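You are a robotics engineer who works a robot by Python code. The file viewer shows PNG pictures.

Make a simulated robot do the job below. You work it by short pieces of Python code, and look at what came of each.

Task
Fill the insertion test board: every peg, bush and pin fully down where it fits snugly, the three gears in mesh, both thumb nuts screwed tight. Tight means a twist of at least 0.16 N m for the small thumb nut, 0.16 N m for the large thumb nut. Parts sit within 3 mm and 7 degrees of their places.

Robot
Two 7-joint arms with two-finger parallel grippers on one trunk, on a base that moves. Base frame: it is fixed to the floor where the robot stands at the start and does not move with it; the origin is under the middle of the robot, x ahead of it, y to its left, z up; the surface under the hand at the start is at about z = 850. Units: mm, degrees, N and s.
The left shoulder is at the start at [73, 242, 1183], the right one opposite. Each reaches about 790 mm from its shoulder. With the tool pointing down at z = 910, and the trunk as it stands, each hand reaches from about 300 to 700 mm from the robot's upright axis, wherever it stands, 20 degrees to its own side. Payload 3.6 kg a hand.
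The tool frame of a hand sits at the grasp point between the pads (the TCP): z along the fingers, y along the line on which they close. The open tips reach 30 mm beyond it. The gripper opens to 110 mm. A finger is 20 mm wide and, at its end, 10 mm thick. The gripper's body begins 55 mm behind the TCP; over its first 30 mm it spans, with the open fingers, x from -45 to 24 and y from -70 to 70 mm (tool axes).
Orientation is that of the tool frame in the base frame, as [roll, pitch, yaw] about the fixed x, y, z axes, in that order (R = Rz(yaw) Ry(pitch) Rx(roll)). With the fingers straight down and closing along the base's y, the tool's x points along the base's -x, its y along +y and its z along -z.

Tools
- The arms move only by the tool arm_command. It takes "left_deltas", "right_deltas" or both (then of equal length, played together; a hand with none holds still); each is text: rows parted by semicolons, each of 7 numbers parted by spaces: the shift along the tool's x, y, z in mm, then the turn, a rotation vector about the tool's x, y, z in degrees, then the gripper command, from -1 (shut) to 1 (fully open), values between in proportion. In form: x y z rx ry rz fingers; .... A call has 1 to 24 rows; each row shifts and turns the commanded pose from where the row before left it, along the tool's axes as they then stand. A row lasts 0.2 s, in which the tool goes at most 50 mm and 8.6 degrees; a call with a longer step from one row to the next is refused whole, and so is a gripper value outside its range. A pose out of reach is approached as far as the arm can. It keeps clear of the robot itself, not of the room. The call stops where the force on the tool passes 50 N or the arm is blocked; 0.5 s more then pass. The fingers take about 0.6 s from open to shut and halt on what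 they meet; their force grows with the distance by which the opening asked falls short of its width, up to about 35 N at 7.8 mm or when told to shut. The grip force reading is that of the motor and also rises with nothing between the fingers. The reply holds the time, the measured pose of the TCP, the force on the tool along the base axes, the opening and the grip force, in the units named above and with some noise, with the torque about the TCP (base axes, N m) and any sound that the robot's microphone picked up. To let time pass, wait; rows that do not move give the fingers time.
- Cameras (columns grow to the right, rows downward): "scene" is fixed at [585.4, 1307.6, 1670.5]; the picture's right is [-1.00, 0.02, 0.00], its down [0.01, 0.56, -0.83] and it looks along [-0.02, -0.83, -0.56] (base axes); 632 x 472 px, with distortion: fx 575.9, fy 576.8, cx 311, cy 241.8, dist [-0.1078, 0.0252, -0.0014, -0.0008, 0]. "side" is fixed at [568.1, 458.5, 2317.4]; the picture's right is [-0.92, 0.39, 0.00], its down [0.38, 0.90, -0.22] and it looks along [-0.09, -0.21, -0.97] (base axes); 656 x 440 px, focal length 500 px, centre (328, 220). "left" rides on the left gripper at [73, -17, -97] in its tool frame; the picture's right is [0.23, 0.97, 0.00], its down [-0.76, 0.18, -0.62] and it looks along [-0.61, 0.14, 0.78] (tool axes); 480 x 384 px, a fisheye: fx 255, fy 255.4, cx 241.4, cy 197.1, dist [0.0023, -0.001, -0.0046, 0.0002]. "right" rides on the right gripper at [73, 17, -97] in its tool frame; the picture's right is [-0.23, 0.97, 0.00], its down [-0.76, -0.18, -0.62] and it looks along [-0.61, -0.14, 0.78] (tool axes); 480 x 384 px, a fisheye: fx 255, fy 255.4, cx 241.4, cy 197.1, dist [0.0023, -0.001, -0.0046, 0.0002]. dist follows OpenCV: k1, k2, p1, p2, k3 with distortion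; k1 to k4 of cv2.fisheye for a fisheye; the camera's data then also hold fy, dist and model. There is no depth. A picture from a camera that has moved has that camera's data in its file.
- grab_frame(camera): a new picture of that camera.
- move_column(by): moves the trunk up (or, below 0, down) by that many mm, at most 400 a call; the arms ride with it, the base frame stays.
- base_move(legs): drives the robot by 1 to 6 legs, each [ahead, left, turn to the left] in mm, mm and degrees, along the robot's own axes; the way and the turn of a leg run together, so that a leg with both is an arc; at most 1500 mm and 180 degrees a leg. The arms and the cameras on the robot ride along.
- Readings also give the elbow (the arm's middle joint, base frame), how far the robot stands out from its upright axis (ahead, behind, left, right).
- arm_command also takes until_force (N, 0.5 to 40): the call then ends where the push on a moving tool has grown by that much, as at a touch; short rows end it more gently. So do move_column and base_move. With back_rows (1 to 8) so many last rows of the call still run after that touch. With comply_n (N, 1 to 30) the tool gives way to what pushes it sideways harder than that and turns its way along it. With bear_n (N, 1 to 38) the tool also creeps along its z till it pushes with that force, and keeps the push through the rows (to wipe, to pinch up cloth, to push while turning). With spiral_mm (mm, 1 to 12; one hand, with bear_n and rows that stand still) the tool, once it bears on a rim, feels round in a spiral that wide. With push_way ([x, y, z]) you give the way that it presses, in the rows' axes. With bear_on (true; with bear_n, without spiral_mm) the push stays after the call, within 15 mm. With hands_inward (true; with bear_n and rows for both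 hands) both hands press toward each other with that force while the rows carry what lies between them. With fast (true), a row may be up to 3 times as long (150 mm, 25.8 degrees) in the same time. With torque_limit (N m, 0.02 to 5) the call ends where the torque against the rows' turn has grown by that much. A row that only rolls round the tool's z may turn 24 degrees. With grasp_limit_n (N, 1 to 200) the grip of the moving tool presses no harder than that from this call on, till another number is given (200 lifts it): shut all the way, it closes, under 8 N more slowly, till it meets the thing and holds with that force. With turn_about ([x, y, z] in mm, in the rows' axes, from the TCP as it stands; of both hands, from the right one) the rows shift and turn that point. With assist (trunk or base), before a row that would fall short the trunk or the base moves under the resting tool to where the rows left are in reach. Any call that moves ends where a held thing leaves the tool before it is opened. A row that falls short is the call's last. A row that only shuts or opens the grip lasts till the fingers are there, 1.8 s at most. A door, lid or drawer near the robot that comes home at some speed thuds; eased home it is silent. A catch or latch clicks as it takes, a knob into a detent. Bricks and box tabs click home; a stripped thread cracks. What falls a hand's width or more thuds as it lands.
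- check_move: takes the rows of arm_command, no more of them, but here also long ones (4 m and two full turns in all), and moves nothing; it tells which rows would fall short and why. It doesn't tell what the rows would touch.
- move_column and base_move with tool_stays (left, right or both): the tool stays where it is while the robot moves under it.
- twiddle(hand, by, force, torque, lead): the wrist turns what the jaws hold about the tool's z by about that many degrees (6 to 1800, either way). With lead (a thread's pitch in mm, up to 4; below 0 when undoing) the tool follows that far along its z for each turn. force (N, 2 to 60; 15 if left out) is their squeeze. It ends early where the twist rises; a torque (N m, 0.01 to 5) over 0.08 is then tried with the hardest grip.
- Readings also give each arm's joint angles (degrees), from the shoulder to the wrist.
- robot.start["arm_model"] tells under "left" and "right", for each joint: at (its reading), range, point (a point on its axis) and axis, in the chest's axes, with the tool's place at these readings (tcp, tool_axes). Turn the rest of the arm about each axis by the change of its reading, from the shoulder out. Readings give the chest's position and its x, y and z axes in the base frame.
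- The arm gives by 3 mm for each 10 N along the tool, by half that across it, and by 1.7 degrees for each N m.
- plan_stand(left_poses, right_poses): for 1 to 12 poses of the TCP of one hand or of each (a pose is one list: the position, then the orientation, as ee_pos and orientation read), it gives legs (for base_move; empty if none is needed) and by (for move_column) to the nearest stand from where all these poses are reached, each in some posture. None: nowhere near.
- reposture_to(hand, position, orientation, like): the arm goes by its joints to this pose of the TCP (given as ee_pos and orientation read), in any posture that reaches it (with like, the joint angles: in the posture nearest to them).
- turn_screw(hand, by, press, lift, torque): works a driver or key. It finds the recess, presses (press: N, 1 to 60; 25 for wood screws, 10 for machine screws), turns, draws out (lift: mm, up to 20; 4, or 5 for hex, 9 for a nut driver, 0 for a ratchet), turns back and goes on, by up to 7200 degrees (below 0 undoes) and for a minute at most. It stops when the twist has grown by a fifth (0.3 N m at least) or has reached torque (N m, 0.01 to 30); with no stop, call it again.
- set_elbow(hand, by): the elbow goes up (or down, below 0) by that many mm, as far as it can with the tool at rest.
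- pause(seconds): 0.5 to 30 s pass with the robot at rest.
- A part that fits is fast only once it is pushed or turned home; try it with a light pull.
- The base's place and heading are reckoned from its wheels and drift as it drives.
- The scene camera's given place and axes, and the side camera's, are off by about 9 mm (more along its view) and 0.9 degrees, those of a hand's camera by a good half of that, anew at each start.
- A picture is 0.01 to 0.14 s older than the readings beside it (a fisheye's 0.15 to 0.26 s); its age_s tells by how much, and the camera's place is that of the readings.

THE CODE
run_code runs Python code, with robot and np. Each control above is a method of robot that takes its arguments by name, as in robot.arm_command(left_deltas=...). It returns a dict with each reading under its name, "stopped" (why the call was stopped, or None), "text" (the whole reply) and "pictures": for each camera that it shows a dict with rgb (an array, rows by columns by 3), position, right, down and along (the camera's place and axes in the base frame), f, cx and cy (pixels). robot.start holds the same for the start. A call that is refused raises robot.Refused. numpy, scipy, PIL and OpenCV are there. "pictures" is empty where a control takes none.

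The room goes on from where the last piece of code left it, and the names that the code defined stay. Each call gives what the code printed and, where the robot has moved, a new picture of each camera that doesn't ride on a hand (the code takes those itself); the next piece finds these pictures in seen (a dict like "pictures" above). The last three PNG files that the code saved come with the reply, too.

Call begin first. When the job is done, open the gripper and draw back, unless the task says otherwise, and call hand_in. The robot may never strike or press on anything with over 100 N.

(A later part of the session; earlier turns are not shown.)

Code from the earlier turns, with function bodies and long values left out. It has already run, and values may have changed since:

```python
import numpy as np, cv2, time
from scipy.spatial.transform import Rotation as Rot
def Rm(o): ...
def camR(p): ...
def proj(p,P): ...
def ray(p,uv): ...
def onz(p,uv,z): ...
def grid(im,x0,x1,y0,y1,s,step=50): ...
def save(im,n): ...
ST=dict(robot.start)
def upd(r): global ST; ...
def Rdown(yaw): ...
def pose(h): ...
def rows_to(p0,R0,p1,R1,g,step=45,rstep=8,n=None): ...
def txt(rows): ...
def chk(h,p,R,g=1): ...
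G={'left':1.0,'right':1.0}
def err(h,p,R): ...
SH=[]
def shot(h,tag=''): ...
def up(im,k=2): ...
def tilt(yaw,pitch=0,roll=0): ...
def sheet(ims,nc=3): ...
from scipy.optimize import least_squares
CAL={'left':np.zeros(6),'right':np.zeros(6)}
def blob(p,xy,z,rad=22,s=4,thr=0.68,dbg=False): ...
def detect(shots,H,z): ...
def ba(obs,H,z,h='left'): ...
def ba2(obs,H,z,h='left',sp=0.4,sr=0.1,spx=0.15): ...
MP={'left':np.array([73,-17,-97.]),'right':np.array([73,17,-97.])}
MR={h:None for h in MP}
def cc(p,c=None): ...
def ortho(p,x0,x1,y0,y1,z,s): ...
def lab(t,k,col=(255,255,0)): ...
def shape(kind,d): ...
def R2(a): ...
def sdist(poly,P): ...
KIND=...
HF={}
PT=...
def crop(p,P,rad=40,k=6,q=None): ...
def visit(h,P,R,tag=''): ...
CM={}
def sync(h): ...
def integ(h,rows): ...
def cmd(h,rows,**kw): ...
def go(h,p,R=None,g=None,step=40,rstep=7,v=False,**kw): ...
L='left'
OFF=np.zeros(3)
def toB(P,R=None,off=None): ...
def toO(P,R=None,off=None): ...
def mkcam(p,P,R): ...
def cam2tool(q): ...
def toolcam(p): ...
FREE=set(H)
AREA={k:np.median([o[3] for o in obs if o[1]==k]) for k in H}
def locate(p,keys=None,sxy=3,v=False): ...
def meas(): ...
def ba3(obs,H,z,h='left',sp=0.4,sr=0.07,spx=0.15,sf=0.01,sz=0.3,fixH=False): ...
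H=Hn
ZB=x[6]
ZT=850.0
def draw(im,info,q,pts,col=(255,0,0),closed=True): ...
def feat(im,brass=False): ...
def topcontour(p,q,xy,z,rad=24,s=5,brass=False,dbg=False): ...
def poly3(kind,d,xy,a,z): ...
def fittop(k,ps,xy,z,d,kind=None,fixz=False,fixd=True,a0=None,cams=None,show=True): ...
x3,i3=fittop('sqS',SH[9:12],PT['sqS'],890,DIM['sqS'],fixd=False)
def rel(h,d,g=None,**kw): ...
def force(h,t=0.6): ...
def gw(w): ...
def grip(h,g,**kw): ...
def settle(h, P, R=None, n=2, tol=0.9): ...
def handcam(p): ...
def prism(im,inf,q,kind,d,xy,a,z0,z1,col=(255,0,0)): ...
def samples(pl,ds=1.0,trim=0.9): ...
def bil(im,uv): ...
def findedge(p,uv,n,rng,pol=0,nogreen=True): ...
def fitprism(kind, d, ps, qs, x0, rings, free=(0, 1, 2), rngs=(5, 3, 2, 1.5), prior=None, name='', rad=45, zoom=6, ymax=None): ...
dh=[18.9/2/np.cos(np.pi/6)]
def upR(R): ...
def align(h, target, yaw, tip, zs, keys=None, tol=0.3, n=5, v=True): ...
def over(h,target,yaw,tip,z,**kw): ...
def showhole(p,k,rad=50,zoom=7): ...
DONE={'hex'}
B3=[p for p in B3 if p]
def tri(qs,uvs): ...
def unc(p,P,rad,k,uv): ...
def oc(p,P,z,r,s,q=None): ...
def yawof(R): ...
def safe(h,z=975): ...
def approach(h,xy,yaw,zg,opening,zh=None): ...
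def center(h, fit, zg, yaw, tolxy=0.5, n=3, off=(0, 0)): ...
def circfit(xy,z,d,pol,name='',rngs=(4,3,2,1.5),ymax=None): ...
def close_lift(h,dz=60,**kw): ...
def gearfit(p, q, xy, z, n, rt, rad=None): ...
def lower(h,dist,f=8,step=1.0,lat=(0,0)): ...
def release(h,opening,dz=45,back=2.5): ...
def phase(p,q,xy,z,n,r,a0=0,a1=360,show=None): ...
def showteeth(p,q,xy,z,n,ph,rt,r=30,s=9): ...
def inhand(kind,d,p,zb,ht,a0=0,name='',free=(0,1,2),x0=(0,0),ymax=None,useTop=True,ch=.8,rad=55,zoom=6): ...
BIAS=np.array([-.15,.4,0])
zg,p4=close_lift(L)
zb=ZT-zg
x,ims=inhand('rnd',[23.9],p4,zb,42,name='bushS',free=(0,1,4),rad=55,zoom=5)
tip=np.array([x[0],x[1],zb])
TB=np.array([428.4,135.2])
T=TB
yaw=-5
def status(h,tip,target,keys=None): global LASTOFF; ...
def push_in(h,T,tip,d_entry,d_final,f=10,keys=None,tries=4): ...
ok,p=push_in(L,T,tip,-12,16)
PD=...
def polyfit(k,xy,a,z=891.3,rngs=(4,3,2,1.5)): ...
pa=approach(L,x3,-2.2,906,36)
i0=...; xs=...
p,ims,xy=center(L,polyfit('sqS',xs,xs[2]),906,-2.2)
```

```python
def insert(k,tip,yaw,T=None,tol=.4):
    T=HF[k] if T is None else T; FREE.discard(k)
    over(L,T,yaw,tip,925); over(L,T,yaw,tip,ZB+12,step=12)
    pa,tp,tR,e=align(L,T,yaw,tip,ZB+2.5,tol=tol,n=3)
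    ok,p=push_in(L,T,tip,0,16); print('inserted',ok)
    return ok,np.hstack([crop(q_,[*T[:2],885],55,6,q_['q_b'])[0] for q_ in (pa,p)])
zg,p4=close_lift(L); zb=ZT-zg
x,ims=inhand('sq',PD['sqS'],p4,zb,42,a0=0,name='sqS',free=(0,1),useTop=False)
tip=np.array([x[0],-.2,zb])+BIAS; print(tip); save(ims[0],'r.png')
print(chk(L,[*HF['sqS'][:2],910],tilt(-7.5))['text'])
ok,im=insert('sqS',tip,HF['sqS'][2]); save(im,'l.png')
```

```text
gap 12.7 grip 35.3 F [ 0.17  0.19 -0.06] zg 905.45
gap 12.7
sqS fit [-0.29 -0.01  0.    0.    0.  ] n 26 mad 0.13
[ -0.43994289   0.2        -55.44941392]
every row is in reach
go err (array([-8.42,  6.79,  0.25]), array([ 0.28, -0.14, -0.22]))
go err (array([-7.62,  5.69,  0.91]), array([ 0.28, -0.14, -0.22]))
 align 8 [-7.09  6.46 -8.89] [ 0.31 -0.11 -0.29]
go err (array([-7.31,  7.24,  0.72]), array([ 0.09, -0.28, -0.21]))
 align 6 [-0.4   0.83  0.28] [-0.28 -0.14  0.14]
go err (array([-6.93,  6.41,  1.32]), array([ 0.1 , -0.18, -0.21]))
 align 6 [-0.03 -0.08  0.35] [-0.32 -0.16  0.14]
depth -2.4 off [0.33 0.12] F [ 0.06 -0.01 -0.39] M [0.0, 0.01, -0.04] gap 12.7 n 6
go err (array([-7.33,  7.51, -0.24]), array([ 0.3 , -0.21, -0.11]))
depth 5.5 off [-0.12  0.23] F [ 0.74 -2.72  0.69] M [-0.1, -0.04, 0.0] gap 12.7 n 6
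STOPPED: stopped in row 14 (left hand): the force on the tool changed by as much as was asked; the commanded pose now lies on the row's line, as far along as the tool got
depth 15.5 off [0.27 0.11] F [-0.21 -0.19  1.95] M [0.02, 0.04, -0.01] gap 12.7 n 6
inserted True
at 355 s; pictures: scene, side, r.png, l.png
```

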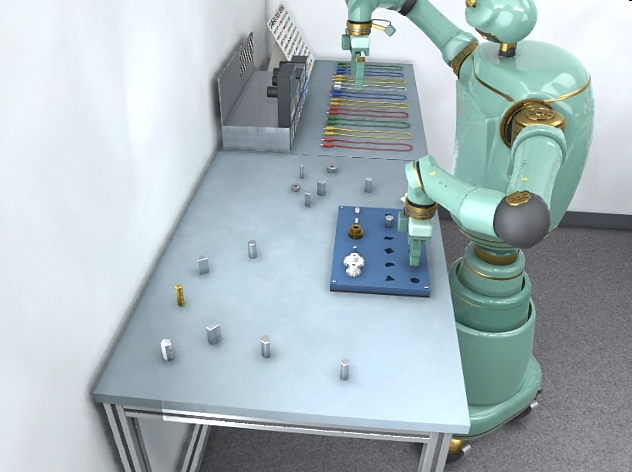

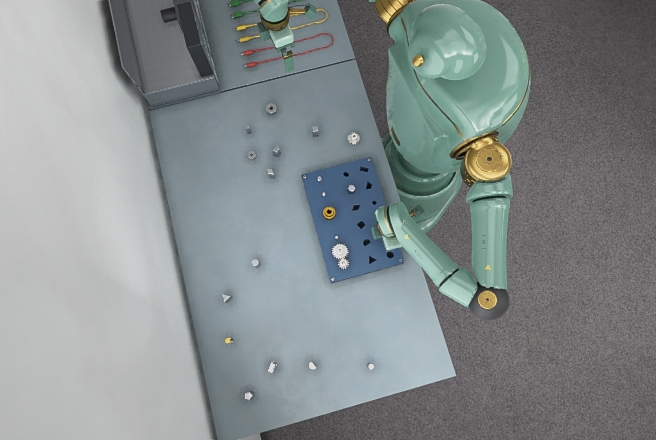

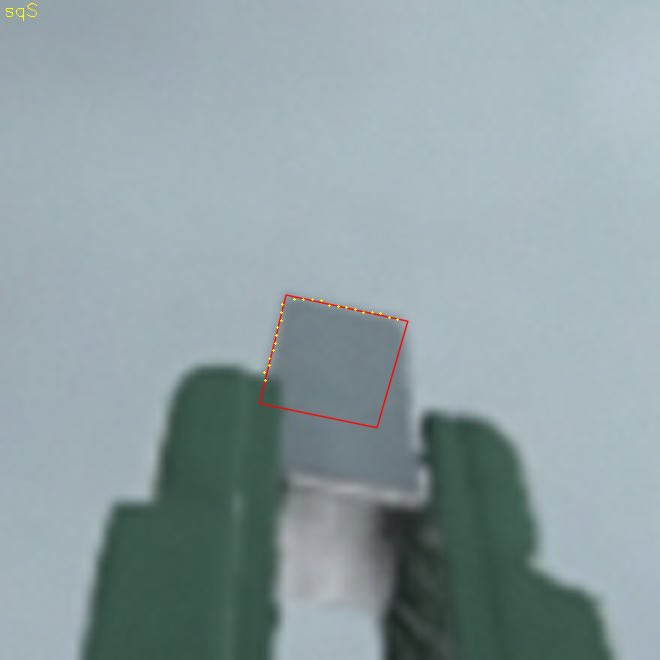

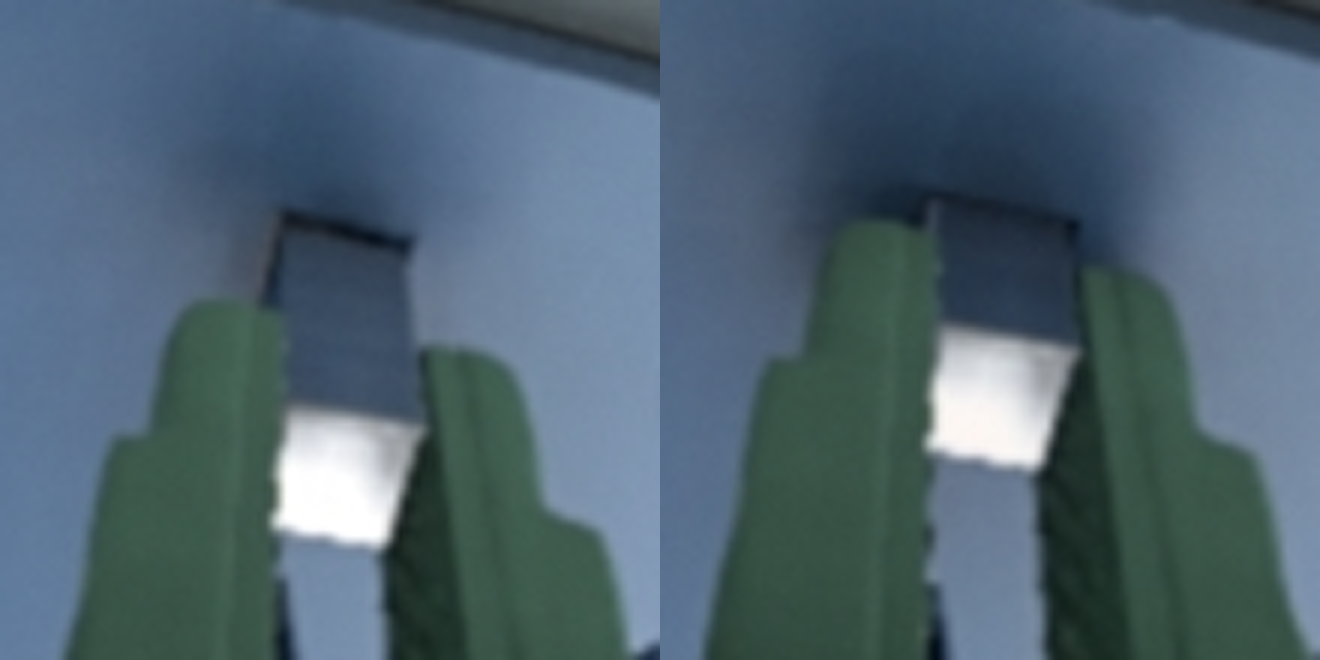

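```python
def over(h,target,yaw,tip,z,fix=True,**kw):
    Rd=tilt(yaw); P,R=toO(np.r_[target[:2],z]-upR(Rd)@np.array(tip),Rd); r=go(h,P,R,**kw)
    if fix and not r['stopped'] and np.linalg.norm(err(h,P,R)[0])>2.5:
        sync(h); r=go(h,P,R)
    return r
def center(h,fit,zg,yaw,tolxy=.9,n=2,off=(0,0)):
    for i in range(n+1):
        p=shot(h); q=cc(p); tp,tR=cam2tool(q); xy,ims=fit(p,q); e=np.r_[xy[:2]-tp[:2]-R2(yaw)@np.array(off),zg-tp[2]]; print(' centre',e.round(2))
        if (np.abs(e[:2]).max()<tolxy and abs(e[2])<1.5) or i==n: break
        if np.abs(e[:2]).max()>6: print('BIG offset'); break
        r=rel(h,e,step=10,until_force=6) if abs(e[2])>5 else rel(h,e*.8)
        if r['stopped']: break
    return p,ims,xy
release(L,24,dz=45,back=0); DONE.add('sqS')
xr,i0=fittop('rndM',B3[3:6],PT['rndM'],891.5,PD['rndM'],fixz=True)
safe(L); sync(L); pa=approach(L,xr,20,906,38)
p,ims,xy=center(L,polyfit('rndM',xr,0),906,20)
save(sheet(i0+ims,4),'l.png')
```

```text
go err (array([-2.6, -0.2, 13.3]), array([-0.01, -0.1 ,  0.1 ]))
rndM xy [492.62 579.06] a 0 z 891.5 scale 0.99 rms 0.51
go err (array([-2.6, -1.4, 13.5]), array([ 0.05, -0.41,  0.2 ]))
go err (array([ 4.92, -0.94, -2.4 ]), array([0.25, 0.2 , 0.  ]))
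go err (array([ 5.62, -0.64,  0.2 ]), array([0.05, 0.44, 0.  ]))
rndM fit [493.67 579.15   0.     0.    -0.24] n 51 mad 0.24
 centre [ -0.7    0.03 -46.08]
rndM fit [493.35 577.97   0.     0.    -0.44] n 51 mad 0.29
 centre [-0.14 -1.33  0.55]
rndM fit [493.15 579.17   0.     0.    -0.42] n 49 mad 0.3
 centre [-0.22 -0.27 -0.64]
Traceback (most recent call last):
  File "code46", line 19, in <module>
    save(sheet(i0+ims,4),'l.png')
         ~~~~~^^^^^^^^^^
  File "code5", line 12, in sheet
    return np.vstack([np.hstack(ims[i:i+nc]) for i in range(0,len(ims),nc)])
                      ~~~~~~~~~^^^^^^^^^^^^^
ValueError: all the input array dimensions except for the concatenation axis must match exactly, but along dimension 0, the array at index 0 has size 400 and the array at index 3 has size 540
at 367 s; pictures: scene, side
```

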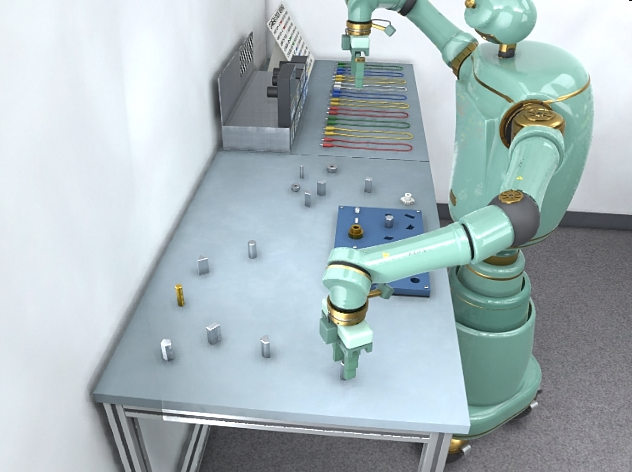

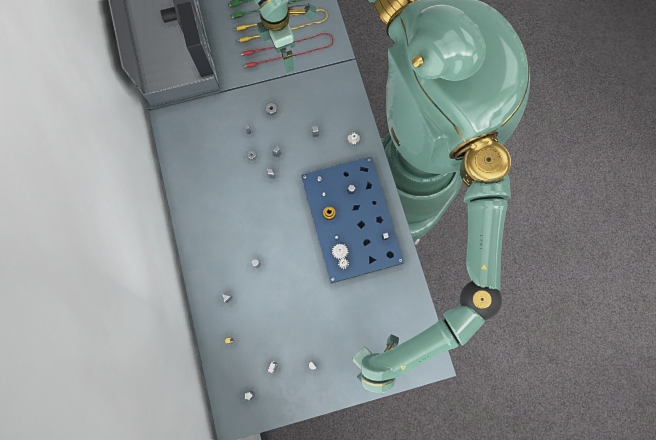

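```python
def sheet(ims,nc=3):
    ims=list(ims); hh=max(i.shape[0] for i in ims); ww=max(i.shape[1] for i in ims)
    ims=[cv2.copyMakeBorder(np.ascontiguousarray(i),0,hh-i.shape[0],0,ww-i.shape[1],cv2.BORDER_CONSTANT) for i in ims]
    while len(ims)%nc: ims.append(np.zeros_like(ims[0]))
    return np.vstack([np.hstack(ims[i:i+nc]) for i in range(0,len(ims),nc)])
KNOWN=('clock','left_','right_','trunk travel','robot x','stands out','chest ','left joints allow','right joints allow','stopped in row')
def notes(r):
    return [l for l in r['text'].split('\n') if l.strip() and not l.startswith(KNOWN)]
def cmd(h,rows,**kw):
    r=None
    for i in range(0,len(rows),24):
        r=upd(robot.arm_command(**{h+'_deltas':txt(rows[i:i+24])},**kw)); integ(h,rows[i:i+24]); G[h]=rows[min(i+23,len(rows)-1)][6]
        nt=notes(r)
        if nt: print('NOTE',nt)
        if r['stopped']: print('STOPPED:',r['stopped'][:75]); break
        if nt and 'short' in ' '.join(nt): CM[h]=pose(h); r['stopped']='short'; break
    if r['stopped'] or any(k in kw for k in('bear_n','comply_n')): CM[h]=pose(h)
    return r
def chkpath(h,poses):
    p0,R0=pose(h); rows=[]
    n=max(1,24//len(poses))
    for P,R in poses: P=np.array(P,float); rows+=rows_to(p0,R0,P,R,G[h],n=min(n,6)); p0,R0=P,R
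    return robot.check_move(**{h+'_deltas':txt(rows)})['text']
zg,p4=close_lift(L); zb=ZT-zg
x,ims=inhand('rnd',PD['rndM'],p4,zb,42,name='rndM',free=(0,1),useTop=False)
tip=np.array([x[0],-.2,zb])+BIAS; print(tip); save(ims[0],'r.png')
for yaw in (0,-20,-40,-60):
    print(yaw,chkpath(L,[([430,250,980],tilt(yaw)),([*HF['rndM'][:2],980],tilt(yaw)),([*HF['rndM'][:2],910],tilt(yaw))])[:250])
```

```text
gap 14.5 grip 35.4 F [-0.03 -0.06 -0.39] zg 906.78
gap 14.5
rndM fit [-0.51 -0.18  0.    0.    0.  ] n 22 mad 0.07
[ -0.65839545   0.2        -56.77625405]
0 every row is in reach
-20 every row is in reach
-40 every row is in reach
-60 every row is in reach
at 372 s; pictures: scene, side, r.png
```

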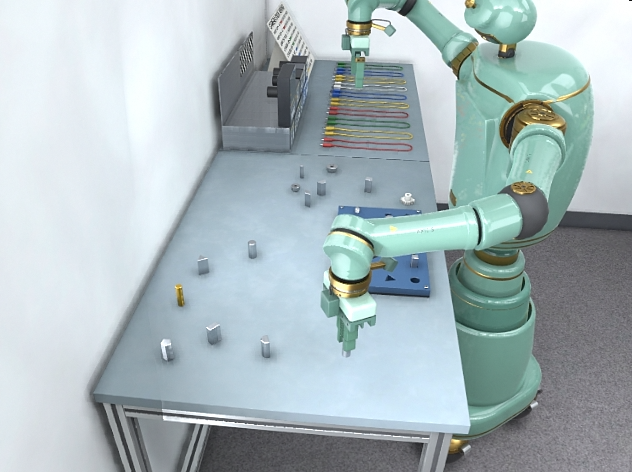

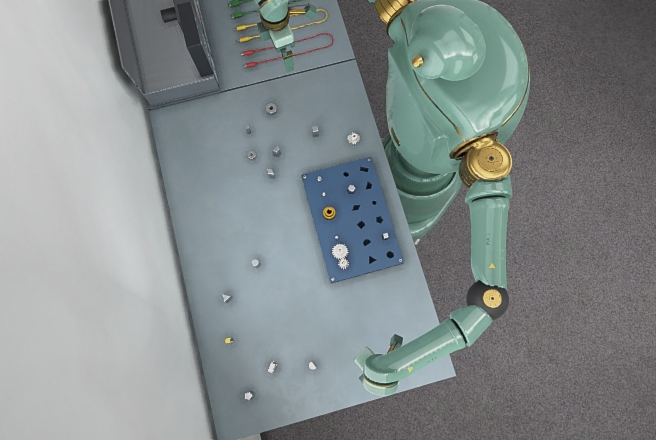

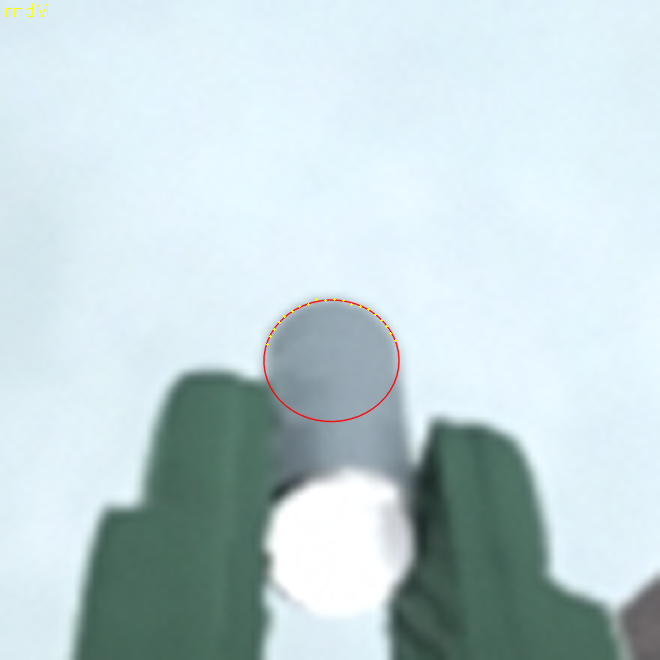

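```python
safe(L,985); go(L,[430,250,985],tilt(-10))
ok,im=insert('rndM',tip,-25); save(im,'l.png')
```

```text
go err (array([-5.85, -0.34, -2.22]), array([-0.04, -0.09, -0.2 ]))
 align 7 [ 0.54  0.32 -8.62] [ 0.12 -0.14 -0.18]
 align 6 [ 0.72 -0.59  0.4 ] [ 0.07 -0.14 -0.21]
 align 6 [-0.35  0.13  0.12] [ 0.12 -0.15 -0.21]
depth -2.4 off [ 0.37 -0.08] F [-0.09  0.22 -0.26] M [-0.01, -0.03, -0.04] gap 14.5 n 6
depth 5.7 off [ 0.05 -0.19] F [1.28 0.17 0.12] M [0.03, -0.06, -0.01] gap 14.5 n 6
STOPPED: stopped in row 16 (left hand): the force on the tool changed by as much as 
depth 16.7 off [ 0.45 -0.41] F [-0.45  0.88  2.  ] M [0.01, 0.03, 0.02] gap 14.5 n 6
inserted True
at 390 s; pictures: scene, side, l.png
```

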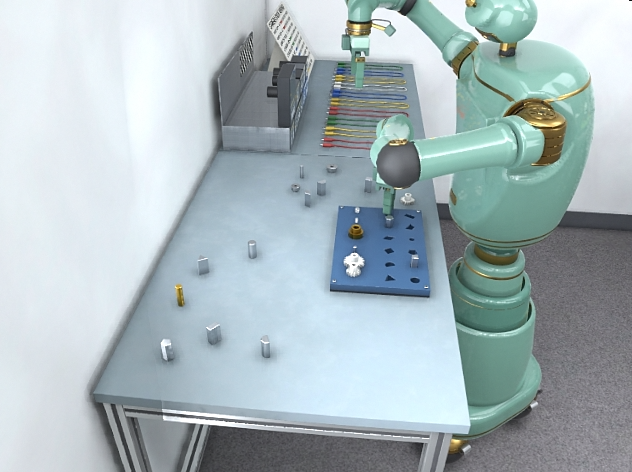

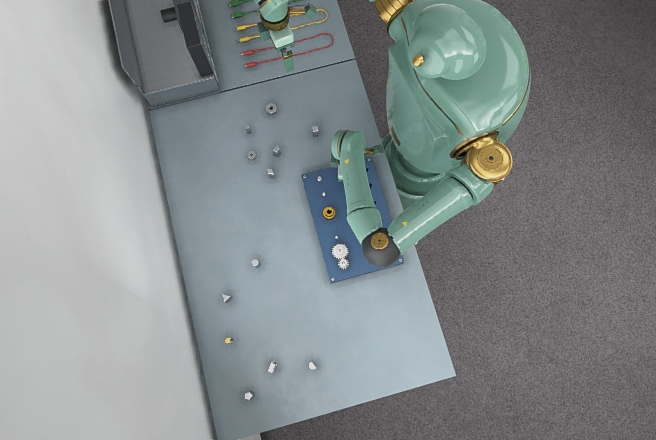

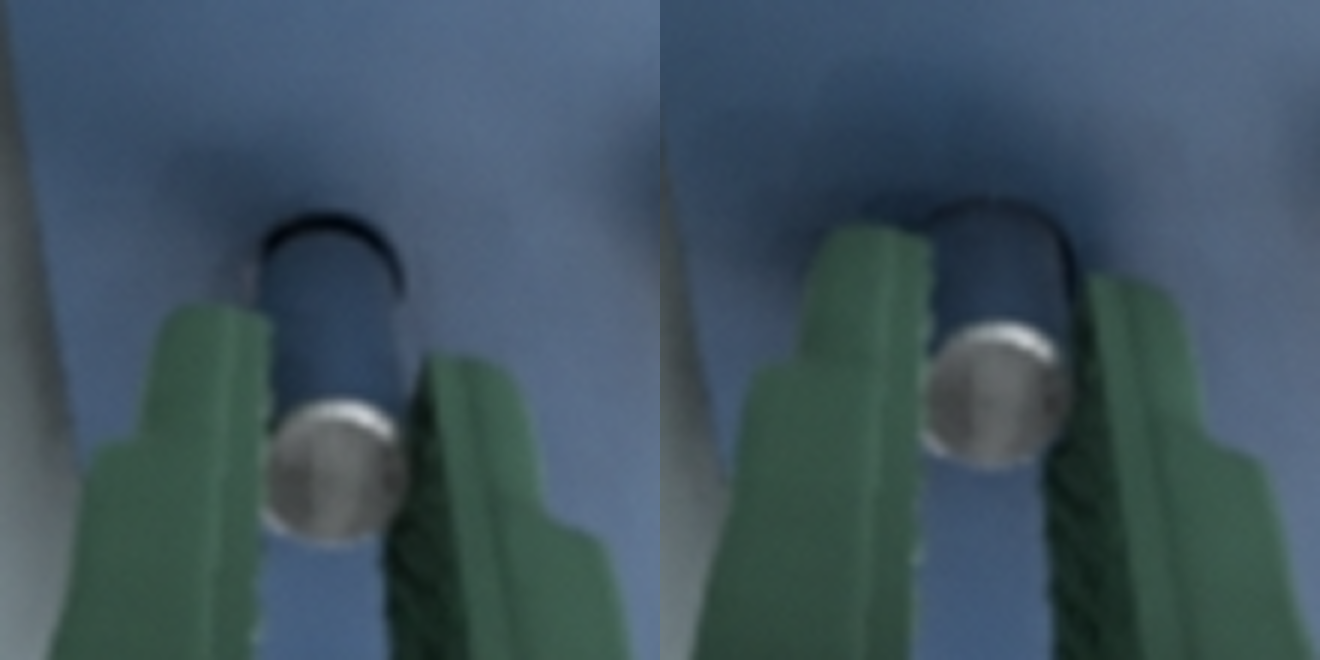

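```python
release(L,26,dz=45,back=0); DONE.add('rndM')
safe(L,1000); go(L,[430,120,1020],tilt(-20),g=1)
r=upd(robot.base_move(legs=[[-70,0,0],[0,100,0]])); print(r['stopped'],notes(r),r['robot x, y, heading'])
sync(L); sync('right')
def relocate(h,poses,sxy=10):
    global OFF
    A=[];B=[];ya=[]
    for P,R in poses:
        if P is not None: go(h,P,R)
        p=shot(h); tp,tR,q,n=locate(p,sxy=sxy,v=True)
        if n<2: continue
        t0,R0=cam2tool(cc(p)); A.append(t0); B.append(tp); ya.append(Rot.from_matrix(tR@R0.T).as_rotvec(degrees=True)[2])
    A=np.array(A);B=np.array(B); a=np.mean(ya)
    OFF=np.r_[np.mean(B[:,:2]-toB(A,off=np.array([0,0,a]))[:,:2],0),a]; print('OFF',OFF.round(2),'dz',(B-A)[:,2].round(2))
relocate(L,[([350,220,1010],tilt(-10)),([350,200,1000],tilt(-35))])
save(up(SH[-1]['rgb']),'l.png')
```

```text
None [] [-68.3, 103.5, 0.1]
locate ['rect', 'half', 'dia', 'rndL', 'sqL', 'pent', 'tri', 'rndS', 'trap'] corr [ 0.18 -0.32  0.74  0.07 -0.02 -0.13] res 0.07
locate ['rect', 'half', 'dia', 'rndL', 'sqL', 'pent', 'tri', 'rndS', 'trap'] corr [-0.16 -0.45 -0.11  0.09 -0.01 -0.24] res 0.08
OFF [-0.11 -0.48 -0.19] dz [ 0.78 -0.14]
at 401 s; pictures: scene, side, l.png
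```

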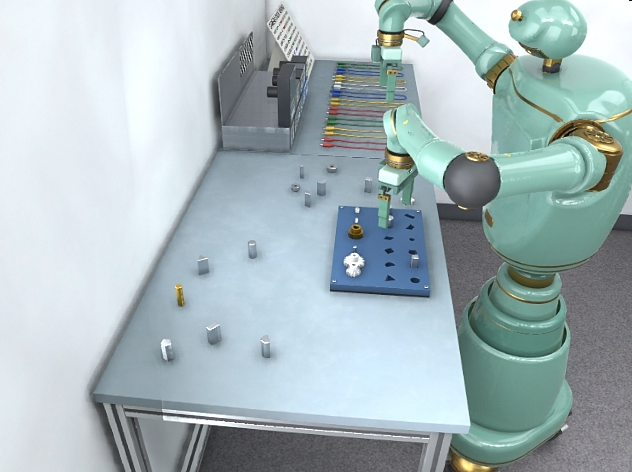

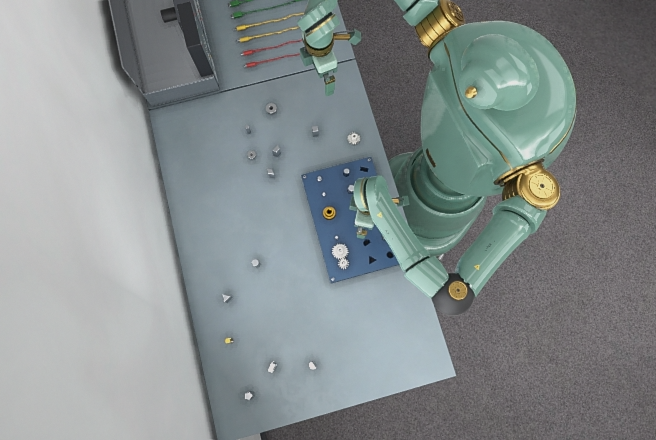

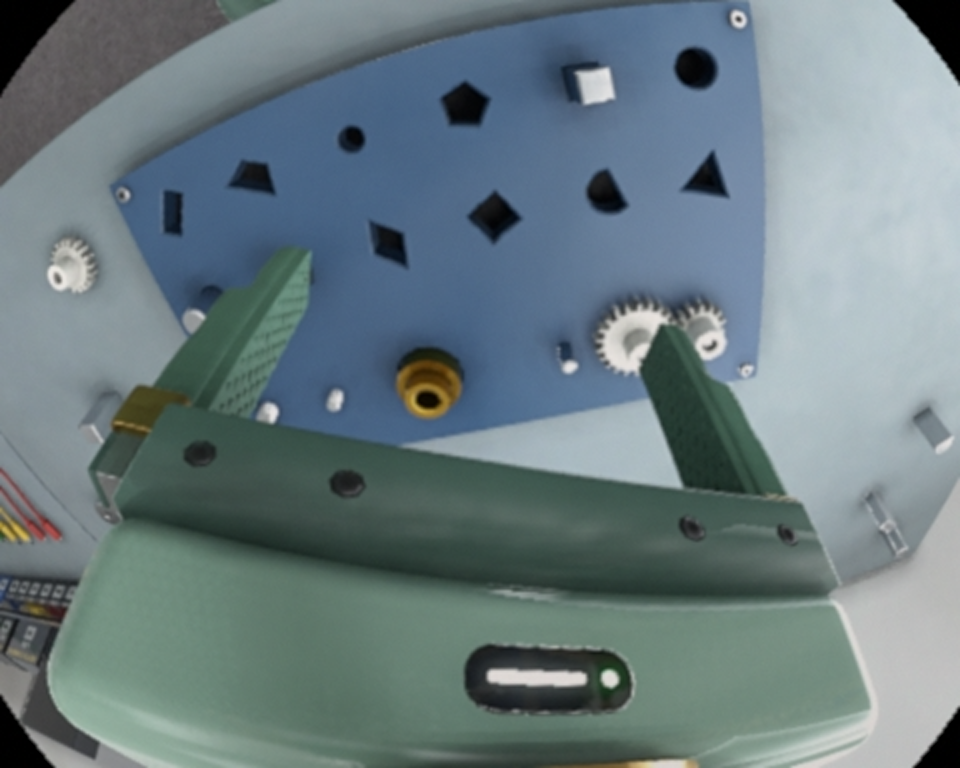

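```python
RT='right'
go(L,[380,520,1100],tilt(0))
go(RT,[360,0,1060],tilt(10),g=1); sync(RT)
views=[([330,120,1030],tilt(10)),([320,130,980],tilt(30)),([340,100,965],tilt(60)),([350,60,975],tilt(90)),([330,180,965],tilt(20)),([340,170,990],tilt(-20)),([350,190,975],tilt(-45)),([360,150,1020],tilt(15,15,0)),([340,170,950],tilt(10))]
RC=[]
for P,R in views:
    p=visit(RT,P,R,'calR')
    if p: RC.append(p); print(P,ST['right_joint angles'])
save(sheet([p['rgb'][:260] for p in RC]),'l.png')
```

```text
[330, 120, 1030] [114.8, 10.0, -99.2, 103.4, -105.2, 96.6, -128.5]
[320, 130, 980] [110.6, 7.1, -103.6, 104.0, -107.8, 90.4, -142.2]
[340, 100, 965] [117.9, 7.8, -118.0, 104.6, -95.7, 73.0, -172.0]
[350, 60, 975] right hand would fall short: row 1, 2, 3, 4 (row 1: joint 7 at its end (1 is at the shoulder); short by 10.0 mm and 7.0 degrees; another posture of the arm reaches the last pose; with assist the robot
[330, 180, 965] [115.8, -4.9, -113.4, 92.8, -94.1, 77.6, -131.9]
[340, 170, 990] [119.2, -2.6, -112.3, 92.9, -91.2, 79.9, -95.9]
[350, 190, 975] [116.4, -6.5, -113.0, 87.0, -92.0, 79.5, -71.9]
[360, 150, 1020] [117.5, -2.8, -111.8, 77.8, -82.6, 98.1, -154.4]
[340, 170, 950] [113.8, -3.4, -114.0, 92.4, -96.1, 77.5, -123.0]
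at 423 s; pictures: scene, side, l.png
```

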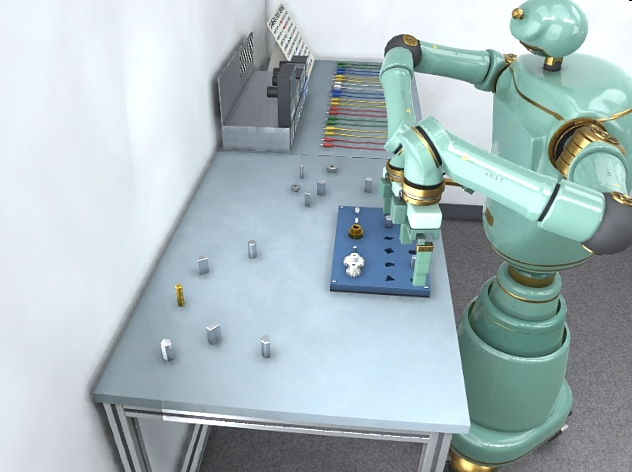

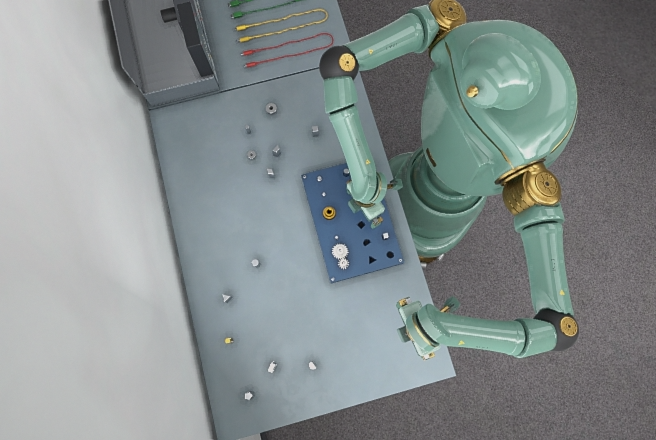

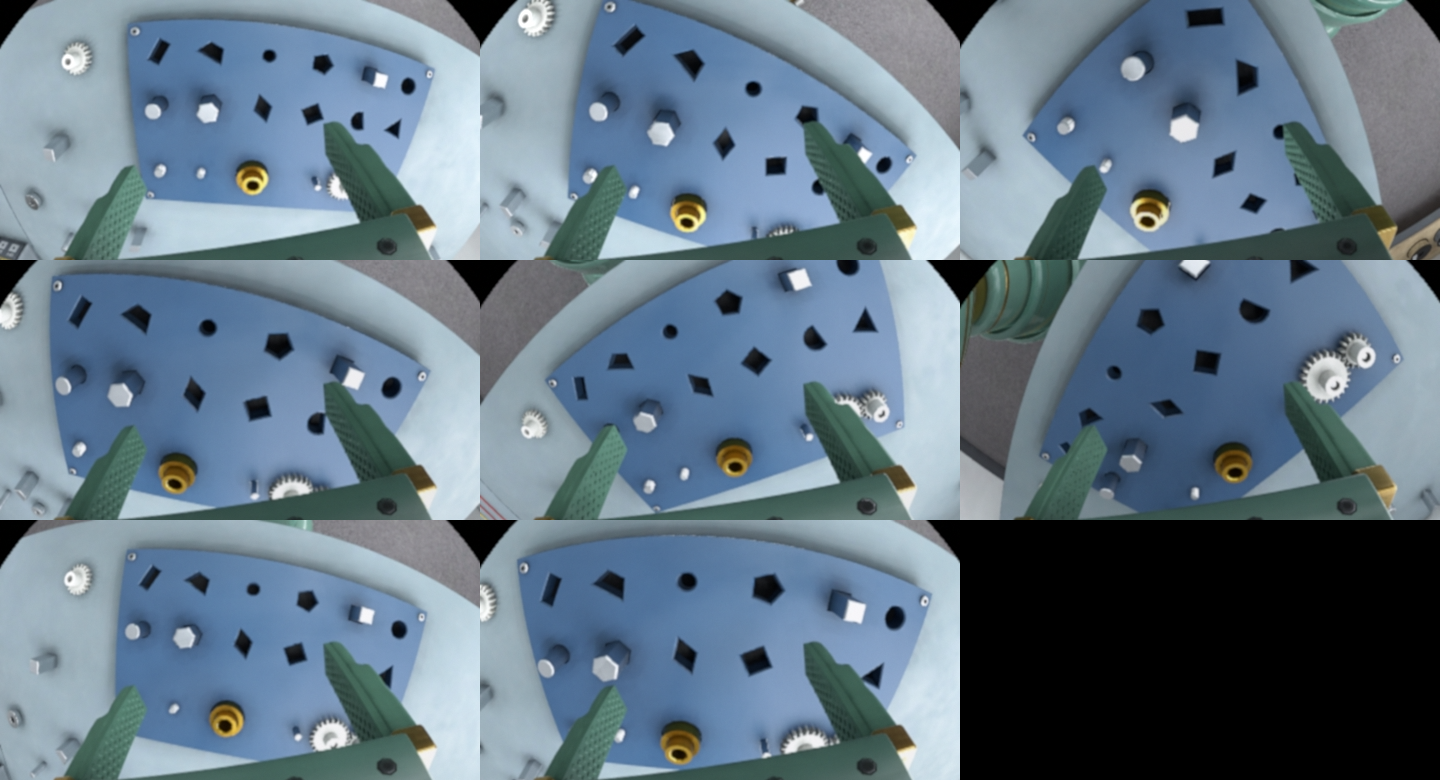

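```python
MR[RT]=Rot.from_matrix([p['tR'].T@camR(p) for p in RC]).mean().as_matrix()
def camB(p,c,off):
    q=cc(p,c); P,R=toB(q['position'],camR(q),off); return mkcam(p,P,R)
offR=OFF.copy()
for it in range(3):
    ob=[]
    for a,p in enumerate(RC):
        q=camB(p,CAL[RT],offR)
        for k in FREE:
            b=blob(q,H[k],ZB,rad=23)
            if b is not None and 0.8<b[1]/AREA[k]<1.2: ob.append((a,k,proj(q,b[0])[0]))
    def f(x):
        out=[]
        for a,p in enumerate(RC):
            o=[t for t in ob if t[0]==a]
            if o: out.append(((proj(camB(p,x[:6]+x[9+6*a:15+6*a],x[6:9]),[[*H[t[1]],ZB] for t in o])-np.array([t[2] for t in o]))/.15).ravel())
        out+= [(x[9:].reshape(-1,6)/np.array([.4]*3+[.07]*3)).ravel(),(x[6:9]-OFF)/[.7,.7,.15],x[:6]/[5,5,10,.8,.8,.8]]
        return np.concatenate(out)
    s=least_squares(f,np.r_[CAL[RT],offR,np.zeros(6*len(RC))],loss='soft_l1',f_scale=2); CAL[RT]=s.x[:6].copy(); offR=s.x[6:9].copy()
    print(len(ob),s.x[:9].round(2),np.sqrt(np.diag(np.linalg.pinv(s.jac.T@s.jac)))[:9].round(2),(s.fun[:2*len(ob)].std()*.15).round(3),'cam',(MP[RT]+MR[RT]@s.x[:3]).round(2))
print(s.x[9:].reshape(-1,6).round(2))
grip(RT,-1); pc=shot(RT); ts=[]
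for p,g in((pc,0),(RC[-1],55.),(RC[-1],-55.)):
    q=toolcam(p); im,inf=crop(p,[0,g,10],45,6,q)
    for sy in ((1,-1) if g==0 else (np.sign(g),)):
        gg=abs(g); draw(im,inf,q,np.array([[10,sy*gg,-30],[10,sy*gg,30],[-10,sy*gg,30],[-10,sy*gg,-30],[-10,sy*gg,30],[10,sy*gg,30],[10,sy*(gg+10),30],[10,sy*(gg+10),10]]),closed=False)
    ts.append(im)
save(sheet(ts),'l.png')
```

```text
45 [ 8.57  2.71  3.27  0.11  0.08 -0.09  0.39 -0.33 -0.16] [0.48 0.48 0.3  0.11 0.09 0.12 0.36 0.37 0.14] 0.079 cam [ 67.01  24.41 -96.12]
51 [ 8.54  2.59  3.23  0.08  0.09 -0.1   0.42 -0.31 -0.16] [0.48 0.45 0.27 0.1  0.09 0.12 0.36 0.36 0.14] 0.081 cam [ 67.14  24.4  -96.09]
51 [ 8.54  2.58  3.22  0.08  0.09 -0.1   0.42 -0.31 -0.16] [0.48 0.45 0.27 0.1  0.09 0.12 0.36 0.36 0.14] 0.081 cam [ 67.14  24.4  -96.09]
[[ 0.53 -0.35  0.19  0.04 -0.01  0.02]
 [ 0.25 -0.16  0.13  0.02  0.07 -0.06]
 [-0.73  0.17  0.01 -0.02 -0.05 -0.02]
 [ 0.07 -0.33  0.02  0.04 -0.    0.01]
 [-0.24  0.09 -0.02 -0.01 -0.02  0.07]
 [ 0.02  1.2  -0.51 -0.08 -0.   -0.02]
 [-0.3   0.03 -0.24  0.    0.   -0.05]
 [ 0.36 -0.16  0.38  0.    0.03  0.05]]
at 424 s; pictures: scene, side, l.png
```

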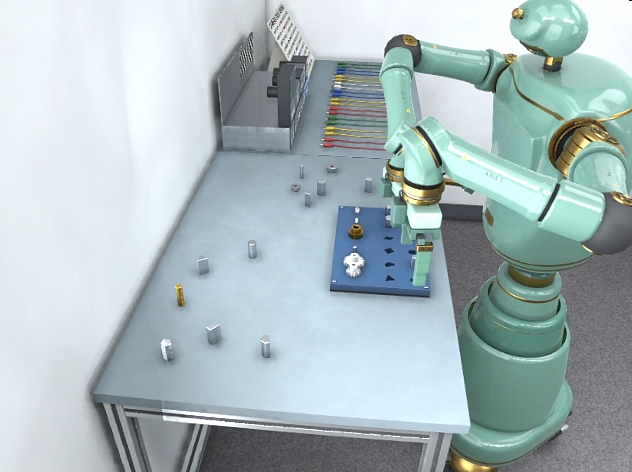

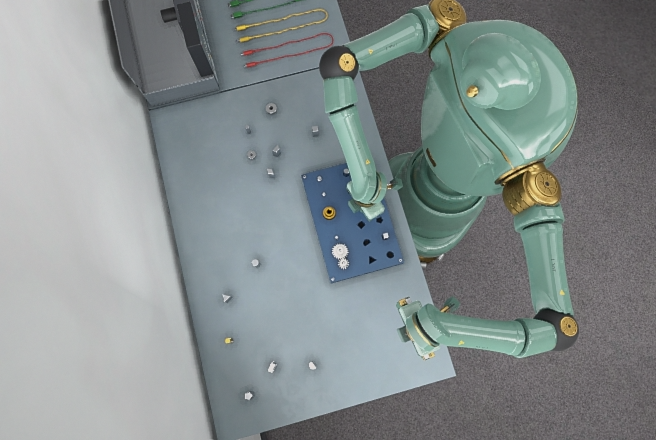

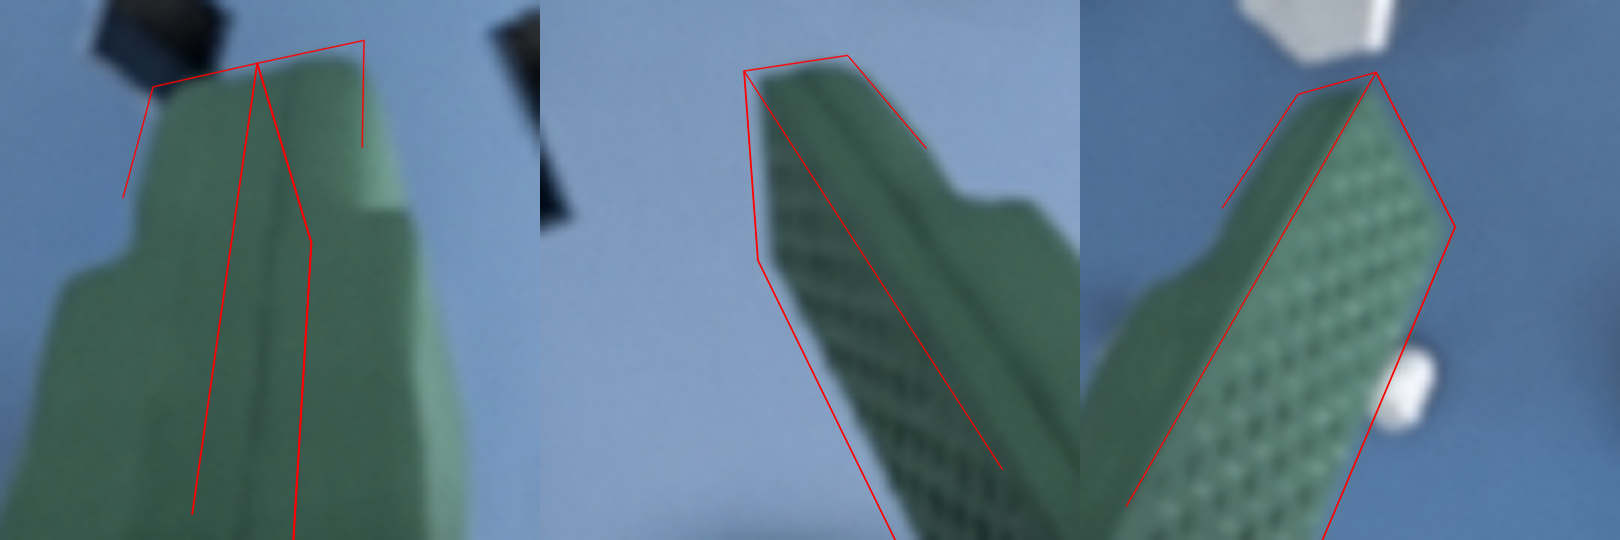

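```python
OFF=offR.copy()
go(RT,[340,60,985],tilt(10),g=1)
B4=[]
for P,R in [([290,-70,965],tilt(10)),([370,-110,955],tilt(-40)),([375,-120,955],tilt(20)),([505,-95,955],tilt(20)),([535,-85,955],tilt(-35)),([545,-170,955],tilt(-30)),([500,-230,955],tilt(-50)),([490,-240,955],tilt(10))]:
    p=visit(RT,P,R)
    if p: B4.append(p)
save(sheet([p['rgb'][:260] for p in B4]),'l.png')
def vis(p,P,m=25):
    q=cc(p); uv=proj(q,P)[0]; tp,tR=cam2tool(q); c=upR(tR).T@(q['position']-tp); d=upR(tR).T@(np.array(P)-tp)
    if not(m<uv[0]<480-m and m<uv[1]<185): return False
    t=(-30-c[2])/(d[2]-c[2]); X=c+t*(d-c)
    return (abs(X[1])<p['gap']/2-12) or X[0]<-24
ims=[]
for k in ('gearM','sqL','trap','dia','nutS','rndS','nutL'):
    z=860 if k[:3] in('nut','gea') else 885
    ps=[p for p in B4 if vis(p,[*PT[k],z])][:3]; print(k,[p['i'] for p in ps]); ims+=[lab(crop(p,[*PT[k],z],32,4)[0],k) for p in ps]
save(sheet(ims,6),'r.png')
```

```text
[505, -95, 955] right hand would fall short: row 3, 4 (row 3: joint 7 at its end (1 is at the shoulder); short by 4.0 mm and 0.0 degrees; another posture of the arm reaches the last pose; with assist the robot looks 
[490, -240, 955] right hand would fall short: row 4 (row 4: joint 7 at its end (1 is at the shoulder); short by 3.0 mm and 13.0 degrees; another posture of the arm reaches the last pose; with assist the robot looks fo
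gearM [178]
sqL [179, 180, 181]
trap [181]
dia [181]
nutS [181, 182, 183]
rndS [182]
nutL [182, 183]
at 438 s; pictures: scene, side, l.png, r.png
```

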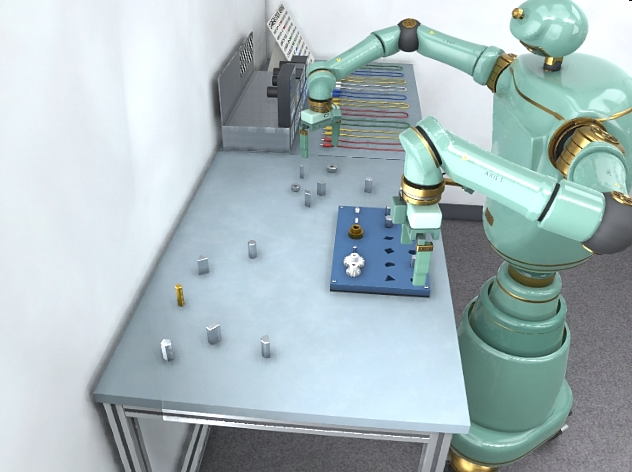

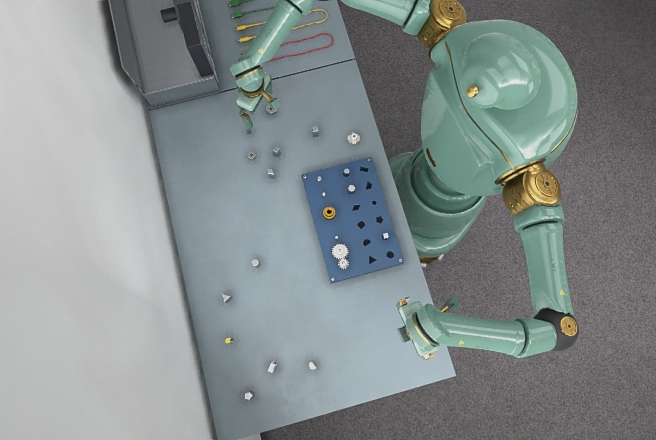

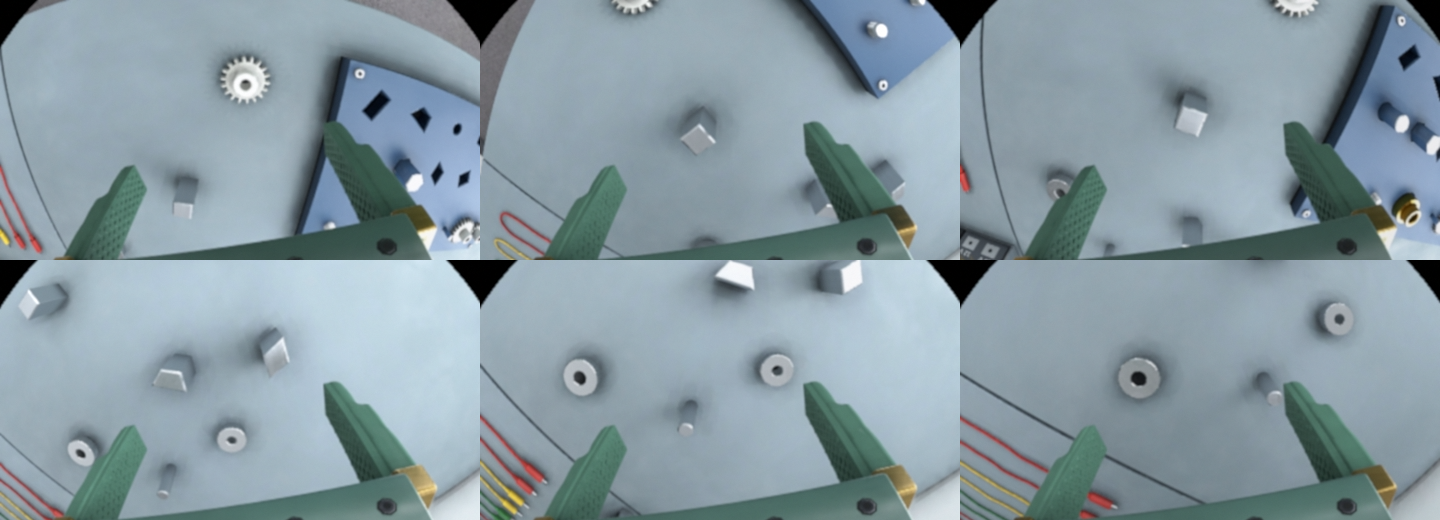

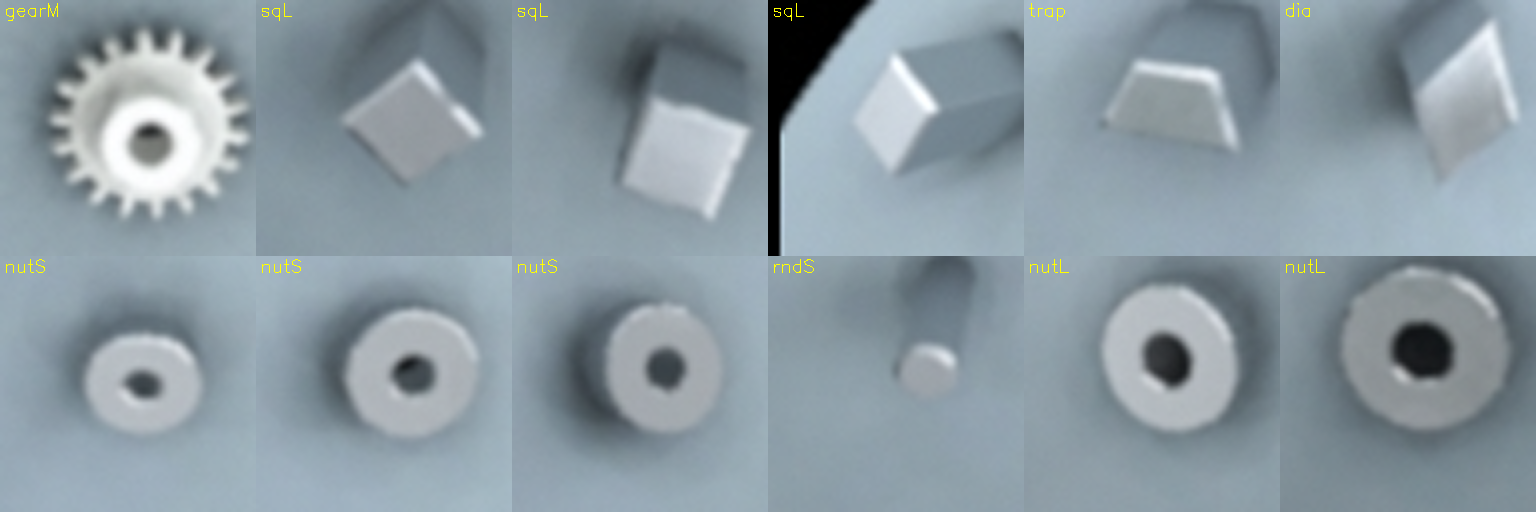

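```python
PP={};ims=[]
for k,ids in (('sqL',[179,180]),('trap',[181]),('dia',[181]),('rndS',[182])):
    ps=[SH[i] for i in ids]; x,_=fittop(k,ps,PT[k],891.5,np.array(PD[k])*.95,fixz=True)
    x,i1=fitprism(KIND[k],PD[k],ps,[cc(p) for p in ps],[*x[:3],0,-.3],[(891.3,'all',0)],free=(0,1,2,4),name=k,rad=32,zoom=5,prior=[10,10,10,1,.3]); PP[k]=x; ims+=i1
for k,ids,d,uvs in (('nutS',[181,182,183],24,[(143,128),(155,117),(153,113)]),('nutL',[182,183],30,[(146,102),(144,94)])):
    ps=[SH[i] for i in ids]; P=tri([cc(p) for p in ps],[unc(p,[*PT[k],860],32,4,uv) for p,uv in zip(ps,uvs)]); print(P)
    x,i1=fitprism('rnd',[d],ps,[cc(p) for p in ps],[*P[:2],0,0,0],[(P[2],'all',0)],free=(0,1,3,4),name=k,rad=32,zoom=5,rngs=(3,2,1.5)); PP[k]=np.r_[x[:2],P[2]+x[3],d+2*x[4]]; print(PP[k]); ims+=i1
save(sheet(ims,5),'l.png')
sc=seen['scene']['rgb']; side=[up(np.ascontiguousarray(sc[155:200,283:345]),12)]
side+=[crop(SH[180],[*PP['nutL'][:2],858],22,12)[0],crop(SH[181],[*PP['nutL'][:2],858],22,12)[0]]
save(sheet(side),'r.png')
```

```text
sqL xy [ 362.79 -121.37] a 5.8 z 891.5 scale 1.286 rms 4.09
sqL fit [ 366.79 -120.82  -14.81    0.     -0.55] n 139 mad 0.26
trap xy [ 499.31 -105.43] a 300.1 z 891.5 scale 1.05 rms 0.29
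trap fit [ 499.16 -104.66  298.29    0.     -0.12] n 64 mad 0.14
dia xy [538.98 -47.76] a 229.8 z 891.5 scale 1.408 rms 3.04
dia fit [536.   -48.46 228.31   0.    -0.07] n 44 mad 0.18
rndS xy [ 555.08 -206.62] a 0 z 891.5 scale 1.012 rms 0.2
rndS fit [ 555.25 -206.07    0.      0.     -0.54] n 44 mad 0.14
[ 574.91066316 -129.74744124  864.19537141]
nutS fit [ 574.85 -129.72    0.      0.09    1.11] n 148 mad 0.24
[ 574.85039833 -129.72154845  864.28980301   26.21569564]
[ 463.00814261 -250.62964737  861.89363273]
nutL fit [ 463.12 -249.55    0.      2.39    2.12] n 100 mad 0.24
[ 463.1161361  -249.55249515  864.27987049   34.24606962]
at 438 s; pictures: l.png
```

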